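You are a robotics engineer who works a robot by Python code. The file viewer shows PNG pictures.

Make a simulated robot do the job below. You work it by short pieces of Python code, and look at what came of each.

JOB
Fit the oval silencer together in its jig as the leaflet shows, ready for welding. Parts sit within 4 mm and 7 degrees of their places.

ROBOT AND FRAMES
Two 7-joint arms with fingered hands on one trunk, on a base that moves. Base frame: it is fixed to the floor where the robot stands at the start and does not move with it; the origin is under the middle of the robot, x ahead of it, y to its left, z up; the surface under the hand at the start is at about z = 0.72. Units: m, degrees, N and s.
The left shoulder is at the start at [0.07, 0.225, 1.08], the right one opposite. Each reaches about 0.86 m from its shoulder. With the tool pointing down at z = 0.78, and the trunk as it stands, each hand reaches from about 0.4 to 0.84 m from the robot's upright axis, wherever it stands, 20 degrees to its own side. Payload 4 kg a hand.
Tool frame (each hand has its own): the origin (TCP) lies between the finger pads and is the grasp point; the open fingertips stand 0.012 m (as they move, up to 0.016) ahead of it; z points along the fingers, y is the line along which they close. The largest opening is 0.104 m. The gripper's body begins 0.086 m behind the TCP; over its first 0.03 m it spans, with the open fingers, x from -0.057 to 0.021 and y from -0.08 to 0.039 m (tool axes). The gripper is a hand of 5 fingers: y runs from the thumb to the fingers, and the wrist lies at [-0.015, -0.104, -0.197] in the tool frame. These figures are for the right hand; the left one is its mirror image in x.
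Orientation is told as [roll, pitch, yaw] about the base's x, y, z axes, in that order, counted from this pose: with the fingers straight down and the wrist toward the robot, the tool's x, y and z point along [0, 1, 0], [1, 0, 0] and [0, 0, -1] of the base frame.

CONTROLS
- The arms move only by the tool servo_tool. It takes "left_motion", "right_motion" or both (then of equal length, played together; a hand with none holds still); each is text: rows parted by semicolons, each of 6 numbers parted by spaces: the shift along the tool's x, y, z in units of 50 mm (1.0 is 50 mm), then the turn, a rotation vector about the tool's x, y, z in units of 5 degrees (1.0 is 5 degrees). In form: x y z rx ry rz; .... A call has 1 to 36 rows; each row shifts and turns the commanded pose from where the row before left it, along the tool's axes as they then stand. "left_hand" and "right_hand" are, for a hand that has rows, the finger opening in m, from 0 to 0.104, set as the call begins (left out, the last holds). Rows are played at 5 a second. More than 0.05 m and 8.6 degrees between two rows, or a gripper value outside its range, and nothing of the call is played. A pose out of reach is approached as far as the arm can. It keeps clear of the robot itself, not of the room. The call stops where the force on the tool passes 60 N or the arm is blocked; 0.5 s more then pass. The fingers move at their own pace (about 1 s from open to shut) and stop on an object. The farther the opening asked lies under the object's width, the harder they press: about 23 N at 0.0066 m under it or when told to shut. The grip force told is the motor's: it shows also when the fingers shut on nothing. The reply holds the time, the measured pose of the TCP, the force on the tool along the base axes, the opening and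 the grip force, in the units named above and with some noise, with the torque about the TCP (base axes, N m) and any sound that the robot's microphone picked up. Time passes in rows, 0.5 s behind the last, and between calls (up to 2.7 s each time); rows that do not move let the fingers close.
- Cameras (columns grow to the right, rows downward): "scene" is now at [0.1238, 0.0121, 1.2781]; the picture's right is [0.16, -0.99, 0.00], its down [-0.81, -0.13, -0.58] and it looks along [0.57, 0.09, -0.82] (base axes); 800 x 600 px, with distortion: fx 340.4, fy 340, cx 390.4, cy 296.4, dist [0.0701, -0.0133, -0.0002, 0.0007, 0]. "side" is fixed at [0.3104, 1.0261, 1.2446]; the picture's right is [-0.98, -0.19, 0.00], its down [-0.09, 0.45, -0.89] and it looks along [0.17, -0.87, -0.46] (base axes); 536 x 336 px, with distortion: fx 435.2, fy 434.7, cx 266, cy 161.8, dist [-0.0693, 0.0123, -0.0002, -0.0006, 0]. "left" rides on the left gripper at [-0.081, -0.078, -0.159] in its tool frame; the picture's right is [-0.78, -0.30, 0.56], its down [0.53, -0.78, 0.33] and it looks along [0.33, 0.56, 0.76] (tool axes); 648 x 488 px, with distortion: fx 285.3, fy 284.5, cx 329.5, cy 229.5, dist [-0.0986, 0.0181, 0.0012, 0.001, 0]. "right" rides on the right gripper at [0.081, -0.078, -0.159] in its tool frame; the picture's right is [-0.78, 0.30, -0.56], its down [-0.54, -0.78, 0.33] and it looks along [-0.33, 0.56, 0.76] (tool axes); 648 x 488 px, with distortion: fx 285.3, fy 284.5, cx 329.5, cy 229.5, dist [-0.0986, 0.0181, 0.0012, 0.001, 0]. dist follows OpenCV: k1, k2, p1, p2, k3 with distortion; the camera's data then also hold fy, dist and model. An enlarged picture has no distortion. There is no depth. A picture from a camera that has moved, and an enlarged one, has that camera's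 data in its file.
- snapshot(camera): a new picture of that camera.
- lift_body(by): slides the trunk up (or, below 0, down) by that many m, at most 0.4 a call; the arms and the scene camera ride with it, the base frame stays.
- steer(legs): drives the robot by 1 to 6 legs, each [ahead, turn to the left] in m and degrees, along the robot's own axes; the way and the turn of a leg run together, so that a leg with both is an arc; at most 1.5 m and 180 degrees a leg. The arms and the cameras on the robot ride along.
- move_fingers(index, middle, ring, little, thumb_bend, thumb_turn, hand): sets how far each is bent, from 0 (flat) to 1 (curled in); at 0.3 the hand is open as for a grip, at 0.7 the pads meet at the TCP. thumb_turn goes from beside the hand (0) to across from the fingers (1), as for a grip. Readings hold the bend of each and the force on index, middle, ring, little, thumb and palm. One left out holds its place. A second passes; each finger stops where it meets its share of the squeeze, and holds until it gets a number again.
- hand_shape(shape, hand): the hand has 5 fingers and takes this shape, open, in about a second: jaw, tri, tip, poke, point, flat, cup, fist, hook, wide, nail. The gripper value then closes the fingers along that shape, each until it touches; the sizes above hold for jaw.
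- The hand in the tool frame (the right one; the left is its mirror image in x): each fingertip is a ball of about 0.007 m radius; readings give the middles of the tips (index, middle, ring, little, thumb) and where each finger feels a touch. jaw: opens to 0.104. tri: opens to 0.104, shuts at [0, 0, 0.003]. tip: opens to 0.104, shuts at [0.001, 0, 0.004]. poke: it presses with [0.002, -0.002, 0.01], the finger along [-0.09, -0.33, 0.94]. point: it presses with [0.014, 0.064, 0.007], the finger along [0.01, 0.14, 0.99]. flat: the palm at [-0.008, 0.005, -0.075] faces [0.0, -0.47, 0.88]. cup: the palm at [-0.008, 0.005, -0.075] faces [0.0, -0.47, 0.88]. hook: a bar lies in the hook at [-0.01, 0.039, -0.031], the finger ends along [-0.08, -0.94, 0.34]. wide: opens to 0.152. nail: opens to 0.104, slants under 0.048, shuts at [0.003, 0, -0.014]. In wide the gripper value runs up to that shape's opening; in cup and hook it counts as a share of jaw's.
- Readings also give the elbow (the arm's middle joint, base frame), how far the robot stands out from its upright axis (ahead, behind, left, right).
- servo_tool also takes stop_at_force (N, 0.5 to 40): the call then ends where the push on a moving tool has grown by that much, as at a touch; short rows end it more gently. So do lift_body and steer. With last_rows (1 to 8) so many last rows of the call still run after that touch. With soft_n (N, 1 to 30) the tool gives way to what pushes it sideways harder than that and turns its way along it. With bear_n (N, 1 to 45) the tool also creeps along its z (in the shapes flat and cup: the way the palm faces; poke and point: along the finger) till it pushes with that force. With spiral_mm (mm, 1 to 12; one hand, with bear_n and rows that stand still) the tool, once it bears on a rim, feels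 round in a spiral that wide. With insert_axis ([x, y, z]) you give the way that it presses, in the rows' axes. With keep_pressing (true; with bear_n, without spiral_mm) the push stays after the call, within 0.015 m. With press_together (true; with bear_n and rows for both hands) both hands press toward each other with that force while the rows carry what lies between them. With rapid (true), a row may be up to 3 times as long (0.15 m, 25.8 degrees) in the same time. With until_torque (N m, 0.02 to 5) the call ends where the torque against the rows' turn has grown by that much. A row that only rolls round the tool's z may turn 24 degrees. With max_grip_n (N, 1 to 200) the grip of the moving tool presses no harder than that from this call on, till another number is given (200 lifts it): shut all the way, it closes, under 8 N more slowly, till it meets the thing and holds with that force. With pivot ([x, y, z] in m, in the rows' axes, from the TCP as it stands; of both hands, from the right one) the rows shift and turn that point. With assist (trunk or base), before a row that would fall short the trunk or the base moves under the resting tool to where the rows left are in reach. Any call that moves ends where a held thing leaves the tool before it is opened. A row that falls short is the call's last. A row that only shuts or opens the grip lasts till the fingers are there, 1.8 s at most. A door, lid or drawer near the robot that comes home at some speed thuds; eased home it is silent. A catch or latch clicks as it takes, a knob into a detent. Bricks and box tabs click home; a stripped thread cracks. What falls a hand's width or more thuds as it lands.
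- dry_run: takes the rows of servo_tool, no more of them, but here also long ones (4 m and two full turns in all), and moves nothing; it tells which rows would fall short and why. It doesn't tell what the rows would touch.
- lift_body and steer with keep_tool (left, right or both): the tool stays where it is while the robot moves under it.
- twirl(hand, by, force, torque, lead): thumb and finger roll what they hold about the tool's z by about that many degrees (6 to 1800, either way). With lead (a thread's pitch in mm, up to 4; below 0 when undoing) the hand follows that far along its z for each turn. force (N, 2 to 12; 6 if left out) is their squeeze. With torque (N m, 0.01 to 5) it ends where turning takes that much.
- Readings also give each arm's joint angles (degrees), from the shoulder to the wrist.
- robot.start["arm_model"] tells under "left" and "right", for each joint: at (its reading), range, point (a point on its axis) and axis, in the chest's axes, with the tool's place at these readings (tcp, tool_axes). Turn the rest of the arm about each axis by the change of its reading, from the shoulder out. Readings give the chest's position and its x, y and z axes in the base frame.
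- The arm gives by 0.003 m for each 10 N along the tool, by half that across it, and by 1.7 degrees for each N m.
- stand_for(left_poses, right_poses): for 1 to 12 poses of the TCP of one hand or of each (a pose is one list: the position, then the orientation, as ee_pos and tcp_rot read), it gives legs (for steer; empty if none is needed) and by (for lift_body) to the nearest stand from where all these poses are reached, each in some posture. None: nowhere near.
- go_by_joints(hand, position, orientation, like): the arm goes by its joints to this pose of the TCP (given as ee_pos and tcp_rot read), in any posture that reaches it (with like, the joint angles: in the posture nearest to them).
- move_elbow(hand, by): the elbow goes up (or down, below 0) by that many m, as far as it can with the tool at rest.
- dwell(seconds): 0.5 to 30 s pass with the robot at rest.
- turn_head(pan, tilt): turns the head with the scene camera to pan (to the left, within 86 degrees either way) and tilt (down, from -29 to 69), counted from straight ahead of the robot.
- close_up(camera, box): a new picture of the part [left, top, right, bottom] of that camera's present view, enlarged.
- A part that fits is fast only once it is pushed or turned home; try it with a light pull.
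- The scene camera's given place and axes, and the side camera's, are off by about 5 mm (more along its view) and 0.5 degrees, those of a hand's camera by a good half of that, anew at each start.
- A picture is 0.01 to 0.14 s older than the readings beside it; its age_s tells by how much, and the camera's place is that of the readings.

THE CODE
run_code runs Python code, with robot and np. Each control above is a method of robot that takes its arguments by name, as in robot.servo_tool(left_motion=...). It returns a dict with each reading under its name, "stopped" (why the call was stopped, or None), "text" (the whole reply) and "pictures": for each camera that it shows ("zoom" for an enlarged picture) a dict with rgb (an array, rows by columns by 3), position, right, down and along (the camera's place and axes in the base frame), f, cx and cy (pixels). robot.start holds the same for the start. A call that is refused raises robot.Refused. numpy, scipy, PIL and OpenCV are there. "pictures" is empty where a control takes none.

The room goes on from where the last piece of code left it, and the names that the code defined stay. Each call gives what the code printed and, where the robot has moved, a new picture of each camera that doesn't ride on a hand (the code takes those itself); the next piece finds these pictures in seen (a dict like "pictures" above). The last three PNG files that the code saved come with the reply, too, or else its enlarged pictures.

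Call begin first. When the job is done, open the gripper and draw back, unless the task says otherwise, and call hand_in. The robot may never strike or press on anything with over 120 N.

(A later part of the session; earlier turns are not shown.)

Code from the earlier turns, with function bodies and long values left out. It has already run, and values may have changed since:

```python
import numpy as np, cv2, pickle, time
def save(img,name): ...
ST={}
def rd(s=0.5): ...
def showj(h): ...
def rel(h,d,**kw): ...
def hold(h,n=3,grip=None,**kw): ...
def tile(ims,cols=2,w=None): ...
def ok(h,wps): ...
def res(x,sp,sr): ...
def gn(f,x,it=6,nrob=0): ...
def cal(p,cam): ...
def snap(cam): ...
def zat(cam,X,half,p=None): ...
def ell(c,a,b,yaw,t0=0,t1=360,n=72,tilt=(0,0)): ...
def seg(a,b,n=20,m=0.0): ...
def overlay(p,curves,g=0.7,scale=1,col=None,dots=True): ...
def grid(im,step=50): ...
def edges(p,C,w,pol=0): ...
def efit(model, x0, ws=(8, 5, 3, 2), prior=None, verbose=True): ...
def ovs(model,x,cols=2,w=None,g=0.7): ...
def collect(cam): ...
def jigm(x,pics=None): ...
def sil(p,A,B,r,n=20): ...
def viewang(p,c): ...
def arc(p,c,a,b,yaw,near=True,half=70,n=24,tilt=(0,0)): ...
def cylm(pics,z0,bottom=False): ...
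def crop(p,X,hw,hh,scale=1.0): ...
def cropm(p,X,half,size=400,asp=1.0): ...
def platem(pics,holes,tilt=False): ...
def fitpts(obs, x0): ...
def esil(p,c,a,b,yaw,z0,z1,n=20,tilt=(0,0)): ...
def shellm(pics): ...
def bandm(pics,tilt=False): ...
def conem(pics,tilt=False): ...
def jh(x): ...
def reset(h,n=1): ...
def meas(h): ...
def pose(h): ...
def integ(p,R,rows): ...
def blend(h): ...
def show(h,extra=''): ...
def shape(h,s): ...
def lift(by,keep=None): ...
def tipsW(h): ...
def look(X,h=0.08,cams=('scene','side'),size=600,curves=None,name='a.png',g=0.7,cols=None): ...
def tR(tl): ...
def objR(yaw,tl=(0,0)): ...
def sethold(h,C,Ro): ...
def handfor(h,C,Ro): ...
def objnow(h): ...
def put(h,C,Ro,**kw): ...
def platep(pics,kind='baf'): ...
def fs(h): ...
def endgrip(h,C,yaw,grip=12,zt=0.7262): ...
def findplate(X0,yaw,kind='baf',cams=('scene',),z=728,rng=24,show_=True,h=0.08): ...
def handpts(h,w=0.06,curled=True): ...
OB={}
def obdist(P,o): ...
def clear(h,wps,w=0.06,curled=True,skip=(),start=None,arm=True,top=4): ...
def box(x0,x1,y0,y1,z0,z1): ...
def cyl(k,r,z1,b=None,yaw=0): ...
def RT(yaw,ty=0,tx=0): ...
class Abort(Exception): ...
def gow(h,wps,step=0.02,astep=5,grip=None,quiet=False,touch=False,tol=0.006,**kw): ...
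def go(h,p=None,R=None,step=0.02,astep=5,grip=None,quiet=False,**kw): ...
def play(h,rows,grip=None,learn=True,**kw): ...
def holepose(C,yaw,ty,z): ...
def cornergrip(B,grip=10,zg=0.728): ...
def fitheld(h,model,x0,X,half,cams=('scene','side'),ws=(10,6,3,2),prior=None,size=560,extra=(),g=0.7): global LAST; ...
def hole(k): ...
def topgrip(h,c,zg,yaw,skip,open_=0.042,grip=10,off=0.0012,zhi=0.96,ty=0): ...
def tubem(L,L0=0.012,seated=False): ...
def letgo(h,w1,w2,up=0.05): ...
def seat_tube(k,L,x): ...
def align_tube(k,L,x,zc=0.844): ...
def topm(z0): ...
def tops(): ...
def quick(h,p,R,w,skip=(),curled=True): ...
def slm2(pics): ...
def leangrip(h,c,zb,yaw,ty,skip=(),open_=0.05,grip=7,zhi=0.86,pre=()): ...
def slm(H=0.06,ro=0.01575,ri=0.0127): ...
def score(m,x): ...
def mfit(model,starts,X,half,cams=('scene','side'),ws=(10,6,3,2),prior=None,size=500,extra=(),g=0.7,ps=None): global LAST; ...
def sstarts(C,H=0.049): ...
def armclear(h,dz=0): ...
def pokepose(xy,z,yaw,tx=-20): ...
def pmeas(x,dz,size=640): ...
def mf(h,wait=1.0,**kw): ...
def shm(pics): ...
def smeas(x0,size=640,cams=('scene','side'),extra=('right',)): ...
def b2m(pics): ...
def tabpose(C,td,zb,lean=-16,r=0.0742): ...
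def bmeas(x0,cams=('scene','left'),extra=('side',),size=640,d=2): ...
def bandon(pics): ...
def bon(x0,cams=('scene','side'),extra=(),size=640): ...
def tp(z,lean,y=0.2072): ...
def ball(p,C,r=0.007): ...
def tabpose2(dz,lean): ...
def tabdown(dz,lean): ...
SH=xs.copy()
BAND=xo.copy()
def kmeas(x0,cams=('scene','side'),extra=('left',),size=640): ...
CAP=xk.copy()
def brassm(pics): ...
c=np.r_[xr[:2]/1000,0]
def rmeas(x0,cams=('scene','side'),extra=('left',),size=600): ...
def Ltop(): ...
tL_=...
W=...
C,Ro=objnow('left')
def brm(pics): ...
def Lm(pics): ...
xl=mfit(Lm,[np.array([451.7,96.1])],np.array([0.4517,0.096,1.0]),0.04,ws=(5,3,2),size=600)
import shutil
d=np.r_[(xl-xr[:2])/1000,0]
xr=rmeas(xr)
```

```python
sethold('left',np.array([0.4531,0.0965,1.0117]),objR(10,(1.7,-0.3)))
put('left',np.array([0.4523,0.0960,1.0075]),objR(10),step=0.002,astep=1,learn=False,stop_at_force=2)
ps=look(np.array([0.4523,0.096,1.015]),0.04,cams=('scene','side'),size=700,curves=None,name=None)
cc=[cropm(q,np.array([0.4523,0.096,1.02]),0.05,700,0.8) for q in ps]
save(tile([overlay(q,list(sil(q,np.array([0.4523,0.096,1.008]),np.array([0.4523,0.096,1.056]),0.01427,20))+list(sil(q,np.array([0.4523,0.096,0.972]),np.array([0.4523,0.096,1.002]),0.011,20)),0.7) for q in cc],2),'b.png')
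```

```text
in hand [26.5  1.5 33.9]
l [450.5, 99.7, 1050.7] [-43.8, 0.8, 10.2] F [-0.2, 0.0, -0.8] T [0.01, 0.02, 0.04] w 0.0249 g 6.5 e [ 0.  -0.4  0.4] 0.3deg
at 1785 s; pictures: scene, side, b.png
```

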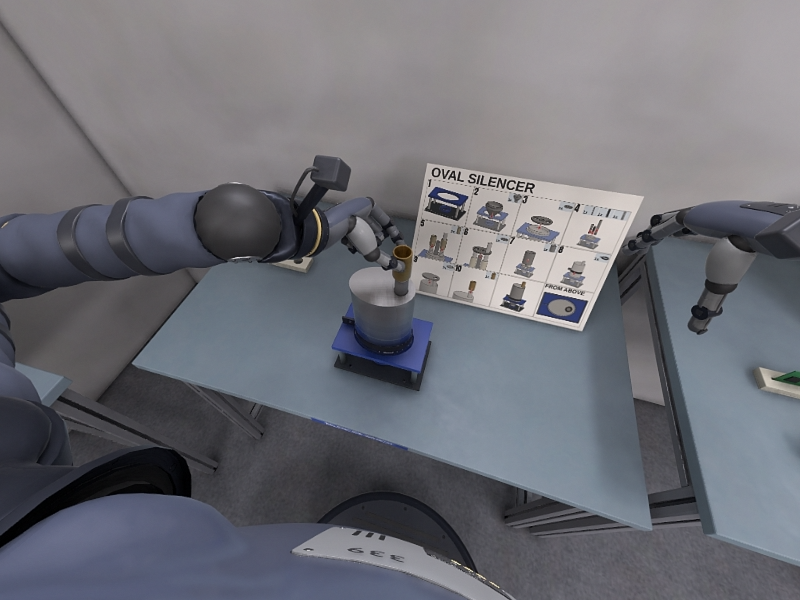

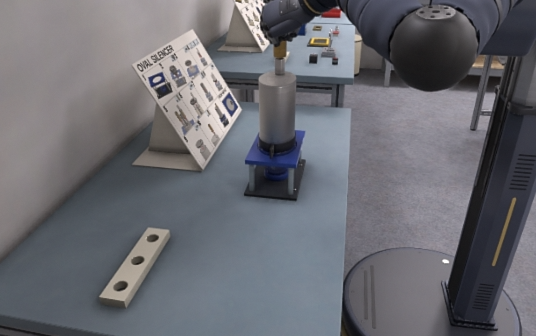

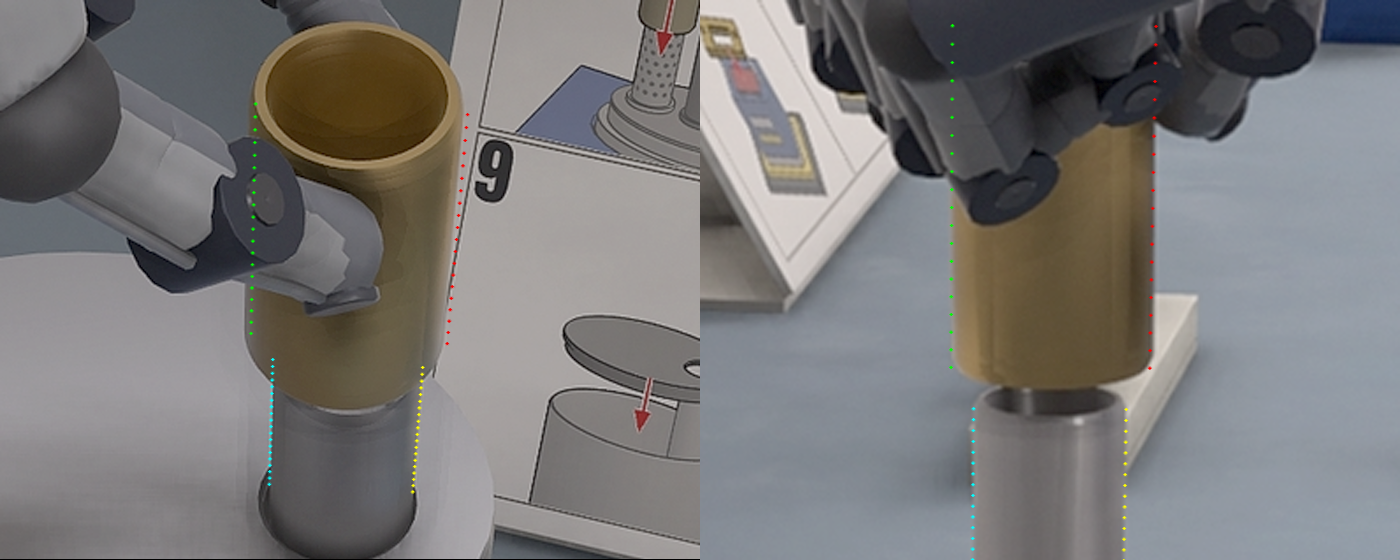

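```python
rel('left',[0.0001,-0.0008,0],step=0.001,learn=False)
z0=ST['left_ee_pos'][2]
r=rel('left',[0,0,-0.014],step=0.001,learn=False,stop_at_force=2,touch=True); rd(); fs('left')
if not r['stopped']:
    r=rel('left',[0,0,-0.028],step=0.0012,learn=False,stop_at_force=2.2,touch=True); rd(); fs('left')
print('went',(z0-ST['left_ee_pos'][2])*1000, ST['left_finger forces'])
ps=look(np.array([0.4523,0.096,0.99]),0.05,cams=('scene','side','left'),size=620)
```

```text
l [451.6, 99.5, 1050.5] [-43.8, 0.8, 10.2] F [-0.2, -0.2, -1.5] T [0.01, -0.01, -0.02] w 0.0249 g 7.5 e [1.  0.2 0.2] 0.3deg
l [451.2, 99.5, 1035.9] [-43.7, 0.8, 10.2] F [0.3, 0.5, -1.0] T [-0.01, 0.01, 0.01] w 0.0249 g 7.3 e [ 0.6  0.2 -0.4] 0.3deg
   z1035.9 F [-0.03, -0.15, -1.25] w 0.0249 ff [5.4, 0.0, 5.5] tips [[0.4, 19.3, 3.9], [8.4, -2.0, -59.5], [0.3, -18.2, 3.5]] touch [[-0.1, 14.4, 3.7], None, [0.2, -13.0, 3.2]]
STOPPED stopped in row 26 (left hand): the force on the tool changed by as much as was asked; the 
l [449.8, 98.9, 1011.6] [-43.8, 0.7, 10.2] F [0.1, -0.1, 1.0] T [0.01, -0.05, -0.02] w 0.0249 g 6.8 e [-0.8 -0.4  3.3] 0.2deg
   z1011.7 F [-0.06, 0.01, 0.53] w 0.0249 ff [5.6, 0.0, 5.8] tips [[0.4, 19.3, 3.9], [8.4, -2.0, -59.5], [0.3, -18.2, 3.5]] touch [[-0.9, 15.0, 3.9], None, [-1.3, -13.0, 3.0]]
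went 38.79999999999995 [5.6, 0.0, 0.1, 0.0, 5.8, 0.0]
at 1796 s; pictures: scene, side, a.png
```

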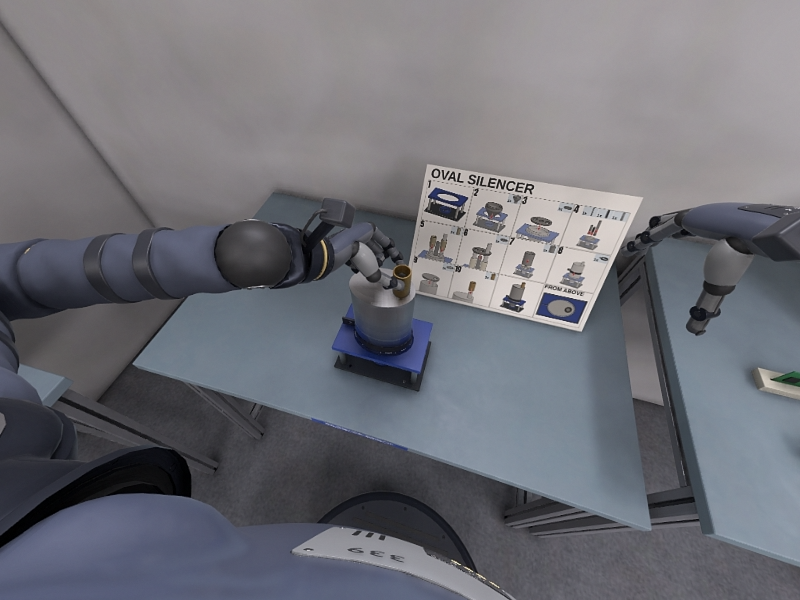

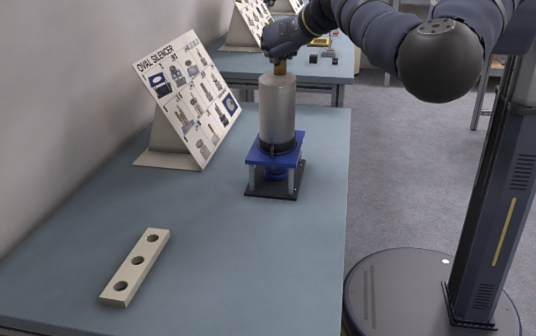

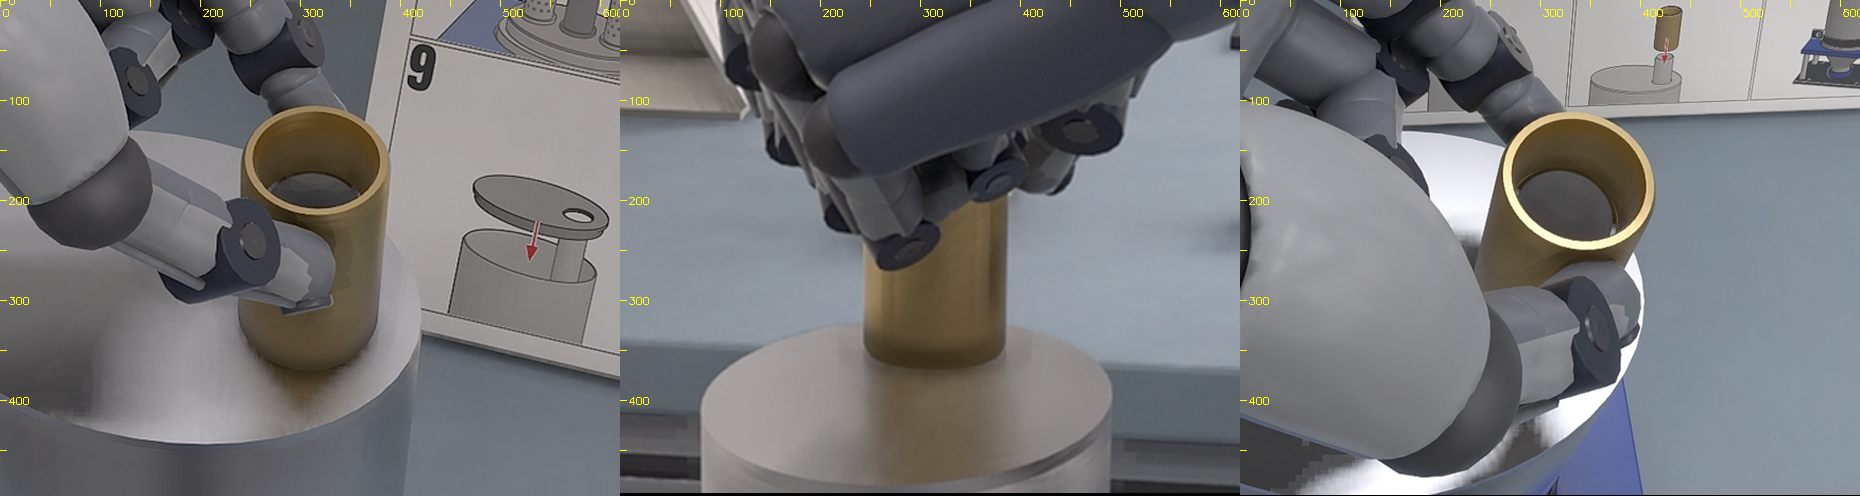

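```python
hold('left',3,max_grip_n=3); hold('left',5,grip=0.036); hold('left',4,grip=0.052); fs('left')
rel('left',[0,0.012,0.03],step=0.004,stop_at_force=3); rel('left',[0,0.08,0.02],step=0.01,stop_at_force=4)
W=[(np.array([0.42,0.40,1.02]),RT(10,-20)),(np.array([0.32,0.57,0.86]),RT(20))]
print(ok('left',W)); gow('left',W,step=0.015); showj('left')
shape('left','jaw'); hold('left',4,grip=0.1); shape('right','jaw'); hold('right',4,grip=0.1); rd(3)
def brm2(pics):
    ro,ri,H=0.01427,0.0119,0.05
    def m(x):
        C=x[:3]/1000; tl=x[3:5]; u=tR(tl)[:,2]; M=[]
        for i,p in enumerate(pics):
            M+=[(p,s) for s in sil(p,C+u*0.004,C+u*(H-0.004),ro,24)]+[(p,arc(p,C+u*H,ri,ri,0,True,80,n=24,tilt=tl))]
            M+=[(p,arc(p,C+u*H,ri,ri,0,False,80,n=24,tilt=tl))] if i==0 else [(p,arc(p,C+u*H,ro-0.001,ro-0.001,0,False,60,n=20,tilt=tl))]
        return M
    return m
xr=mfit(brm2,[np.array([452+a,96+b,969.3,0,0]) for a,b in ((0,0),(1,1),(-1,-1))],np.array([0.452,0.096,0.995]),0.045,size=600); print('brass',xr); shutil.copy('a.png','f1.png')
xk=kmeas(CAP,extra=()); xs=smeas(SH,extra=()); xo,Hh=bon(BAND)
look(np.array([0.451,0.135,0.875]),0.17,size=950,name='f2.png');
r=robot.close_up(camera='scene',box=[490,235,615,335]); save(r['pictures']['zoom']['rgb'],'f3.png')
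```

```text
z1011.4 F [-0.43, 0.17, -0.18] w 0.0514 ff [0.0, 0.0, 0.0] tips [[-0.2, 32.9, 3.6], [9.6, -3.6, -46.7], [-1.6, -34.6, 2.4]] touch [[0.5, 15.1, 3.9], None, [0.6, -12.9, 3.6]]
l [451.0, 112.5, 1041.3] [-43.8, 0.8, 10.2] F [-0.7, 0.1, -0.1] T [0.0, -0.04, 0.0] w 0.0511 g 0.0 e [ 0.4  1.2 -0.3] 0.3deg
l [450.5, 193.1, 1061.8] [-43.8, 0.8, 10.2] F [0.7, 0.9, -0.1] T [-0.02, -0.02, -0.01] w 0.0511 g 0.1 e [-0.2  1.5  0.3] 0.2deg
True
l [320.0, 570.9, 857.8] [0.0, 0.0, 19.8] F [-0.4, 0.0, 0.2] T [0.03, 0.01, -0.02] w 0.0511 g 0.0 e [ 0.   0.9 -2.2] 0.2deg
left q [56.9, 110.2, -100.0, 112.1, 37.8, -18.6, 63.7] elbow [-0.0124, 0.5441, 1.2645] chest [0.0002, 0.0011, 1.2175]
fit [451.61  96.24 969.08   0.74   0.07] | sc 12/24 0.20, sc 13/24 0.50, sc 7/24 0.60, sc 18/24 0.20, si 23/24 0.04, si 15/24 0.38, si 17/24 0.13, si 12/20 0.67
brass [451.6077  96.2396 969.081    0.742    0.0718]
fit [451.5  128.29 969.14 -89.7    0.03   0.06] | sc 56/72 0.17, sc 0/28 -1.00, si 47/72 0.47, si 6/28 0.60
[451.5  128.29 969.14 -89.7    0.03   0.06] hole [451.67  96.29]
fit [451.53 127.92 968.43 -90.72   0.22  -0.35] | sc 0/24 -1.00, sc 10/24 0.35, sc 0/24 1.29, sc 22/26 0.20, sc 20/26 0.20, si 0/24 -1.00, si 20/24 0.42, si 0/24 2.05, si 14/26 0.45, si 19/26 0.26
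top [451.53 127.92 968.43 -90.72   0.22  -0.35] bottom [452.44 128.5  818.44]
fit [450.78 127.28 837.98  89.43   0.39   0.03] | sc 13/24 0.47, sc 22/24 0.50, sc 10/12 0.15, sc 10/12 0.13, sc 12/12 0.09, si 16/24 0.13, si 15/24 0.19, si 11/12 0.45, si 5/12 0.39, si 12/12 0.05
[450.78 127.28 837.98  89.43   0.39   0.03] hole [451.5 197.3 827.5]
at 1832 s; pictures: scene, side, a.png, f2.png, f3.png
```

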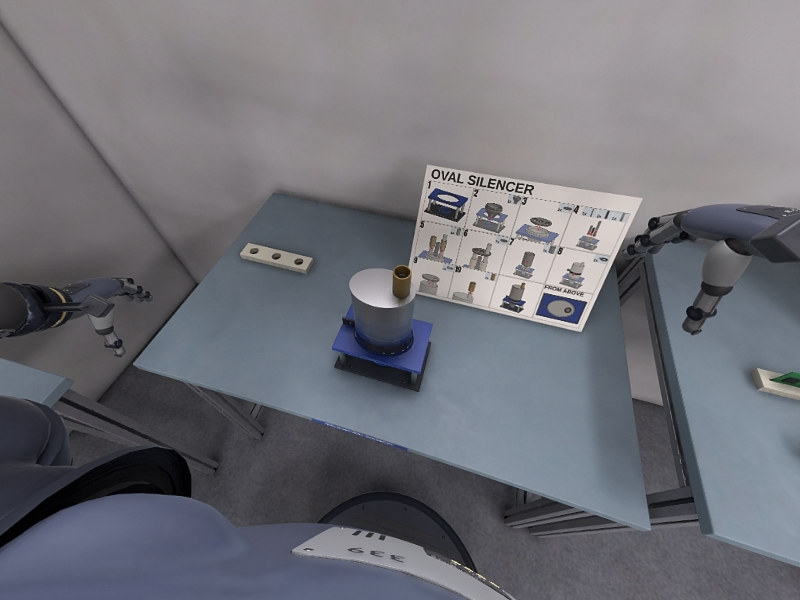

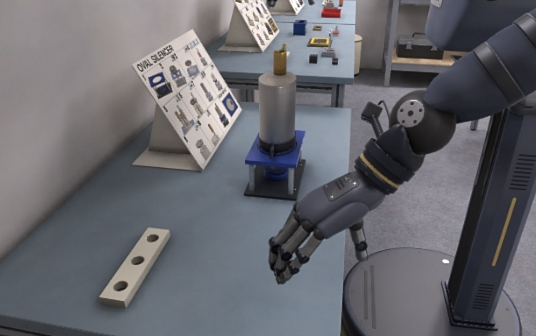

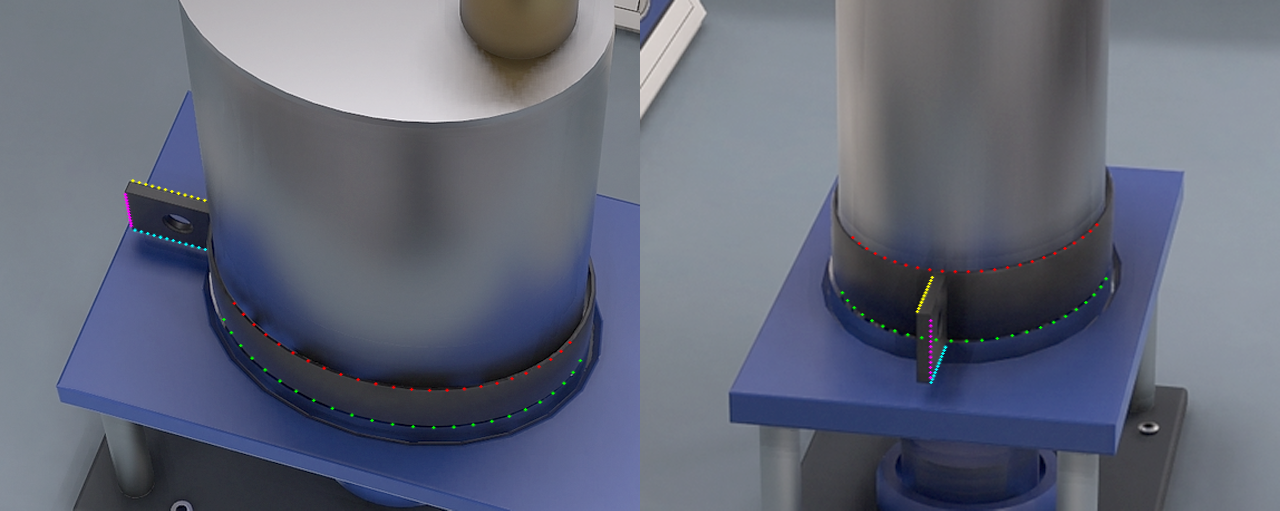

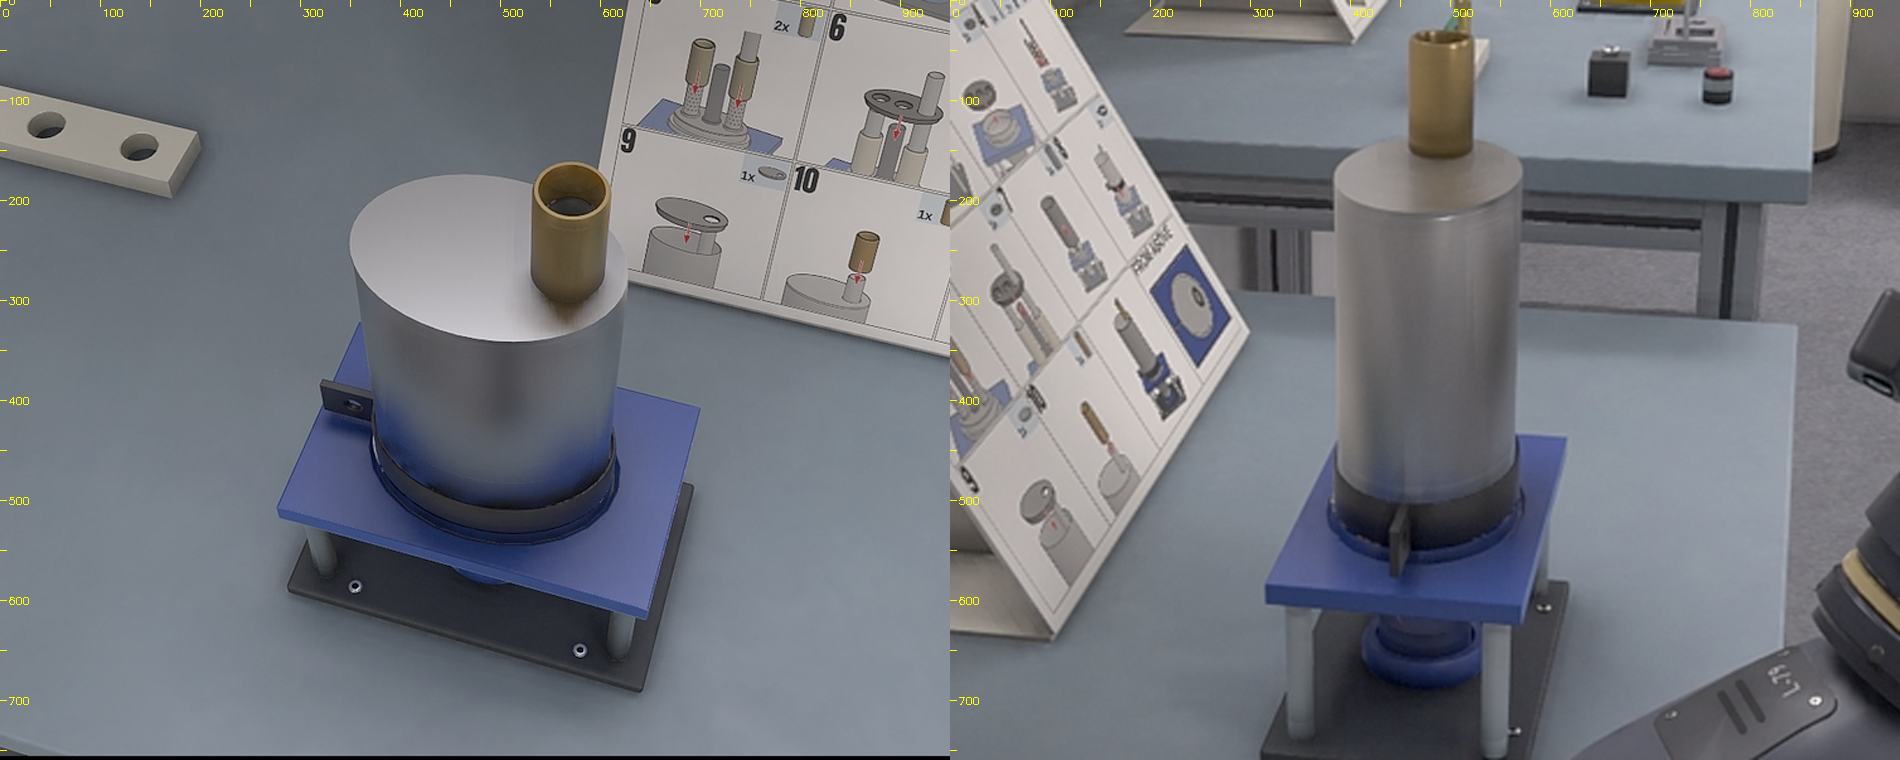

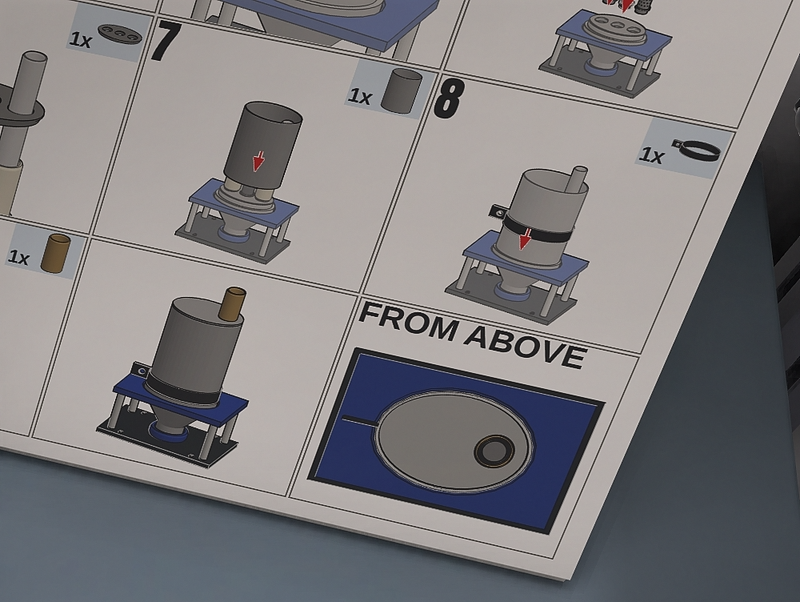

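Request:
hand_in()

```text
Handed in.
```

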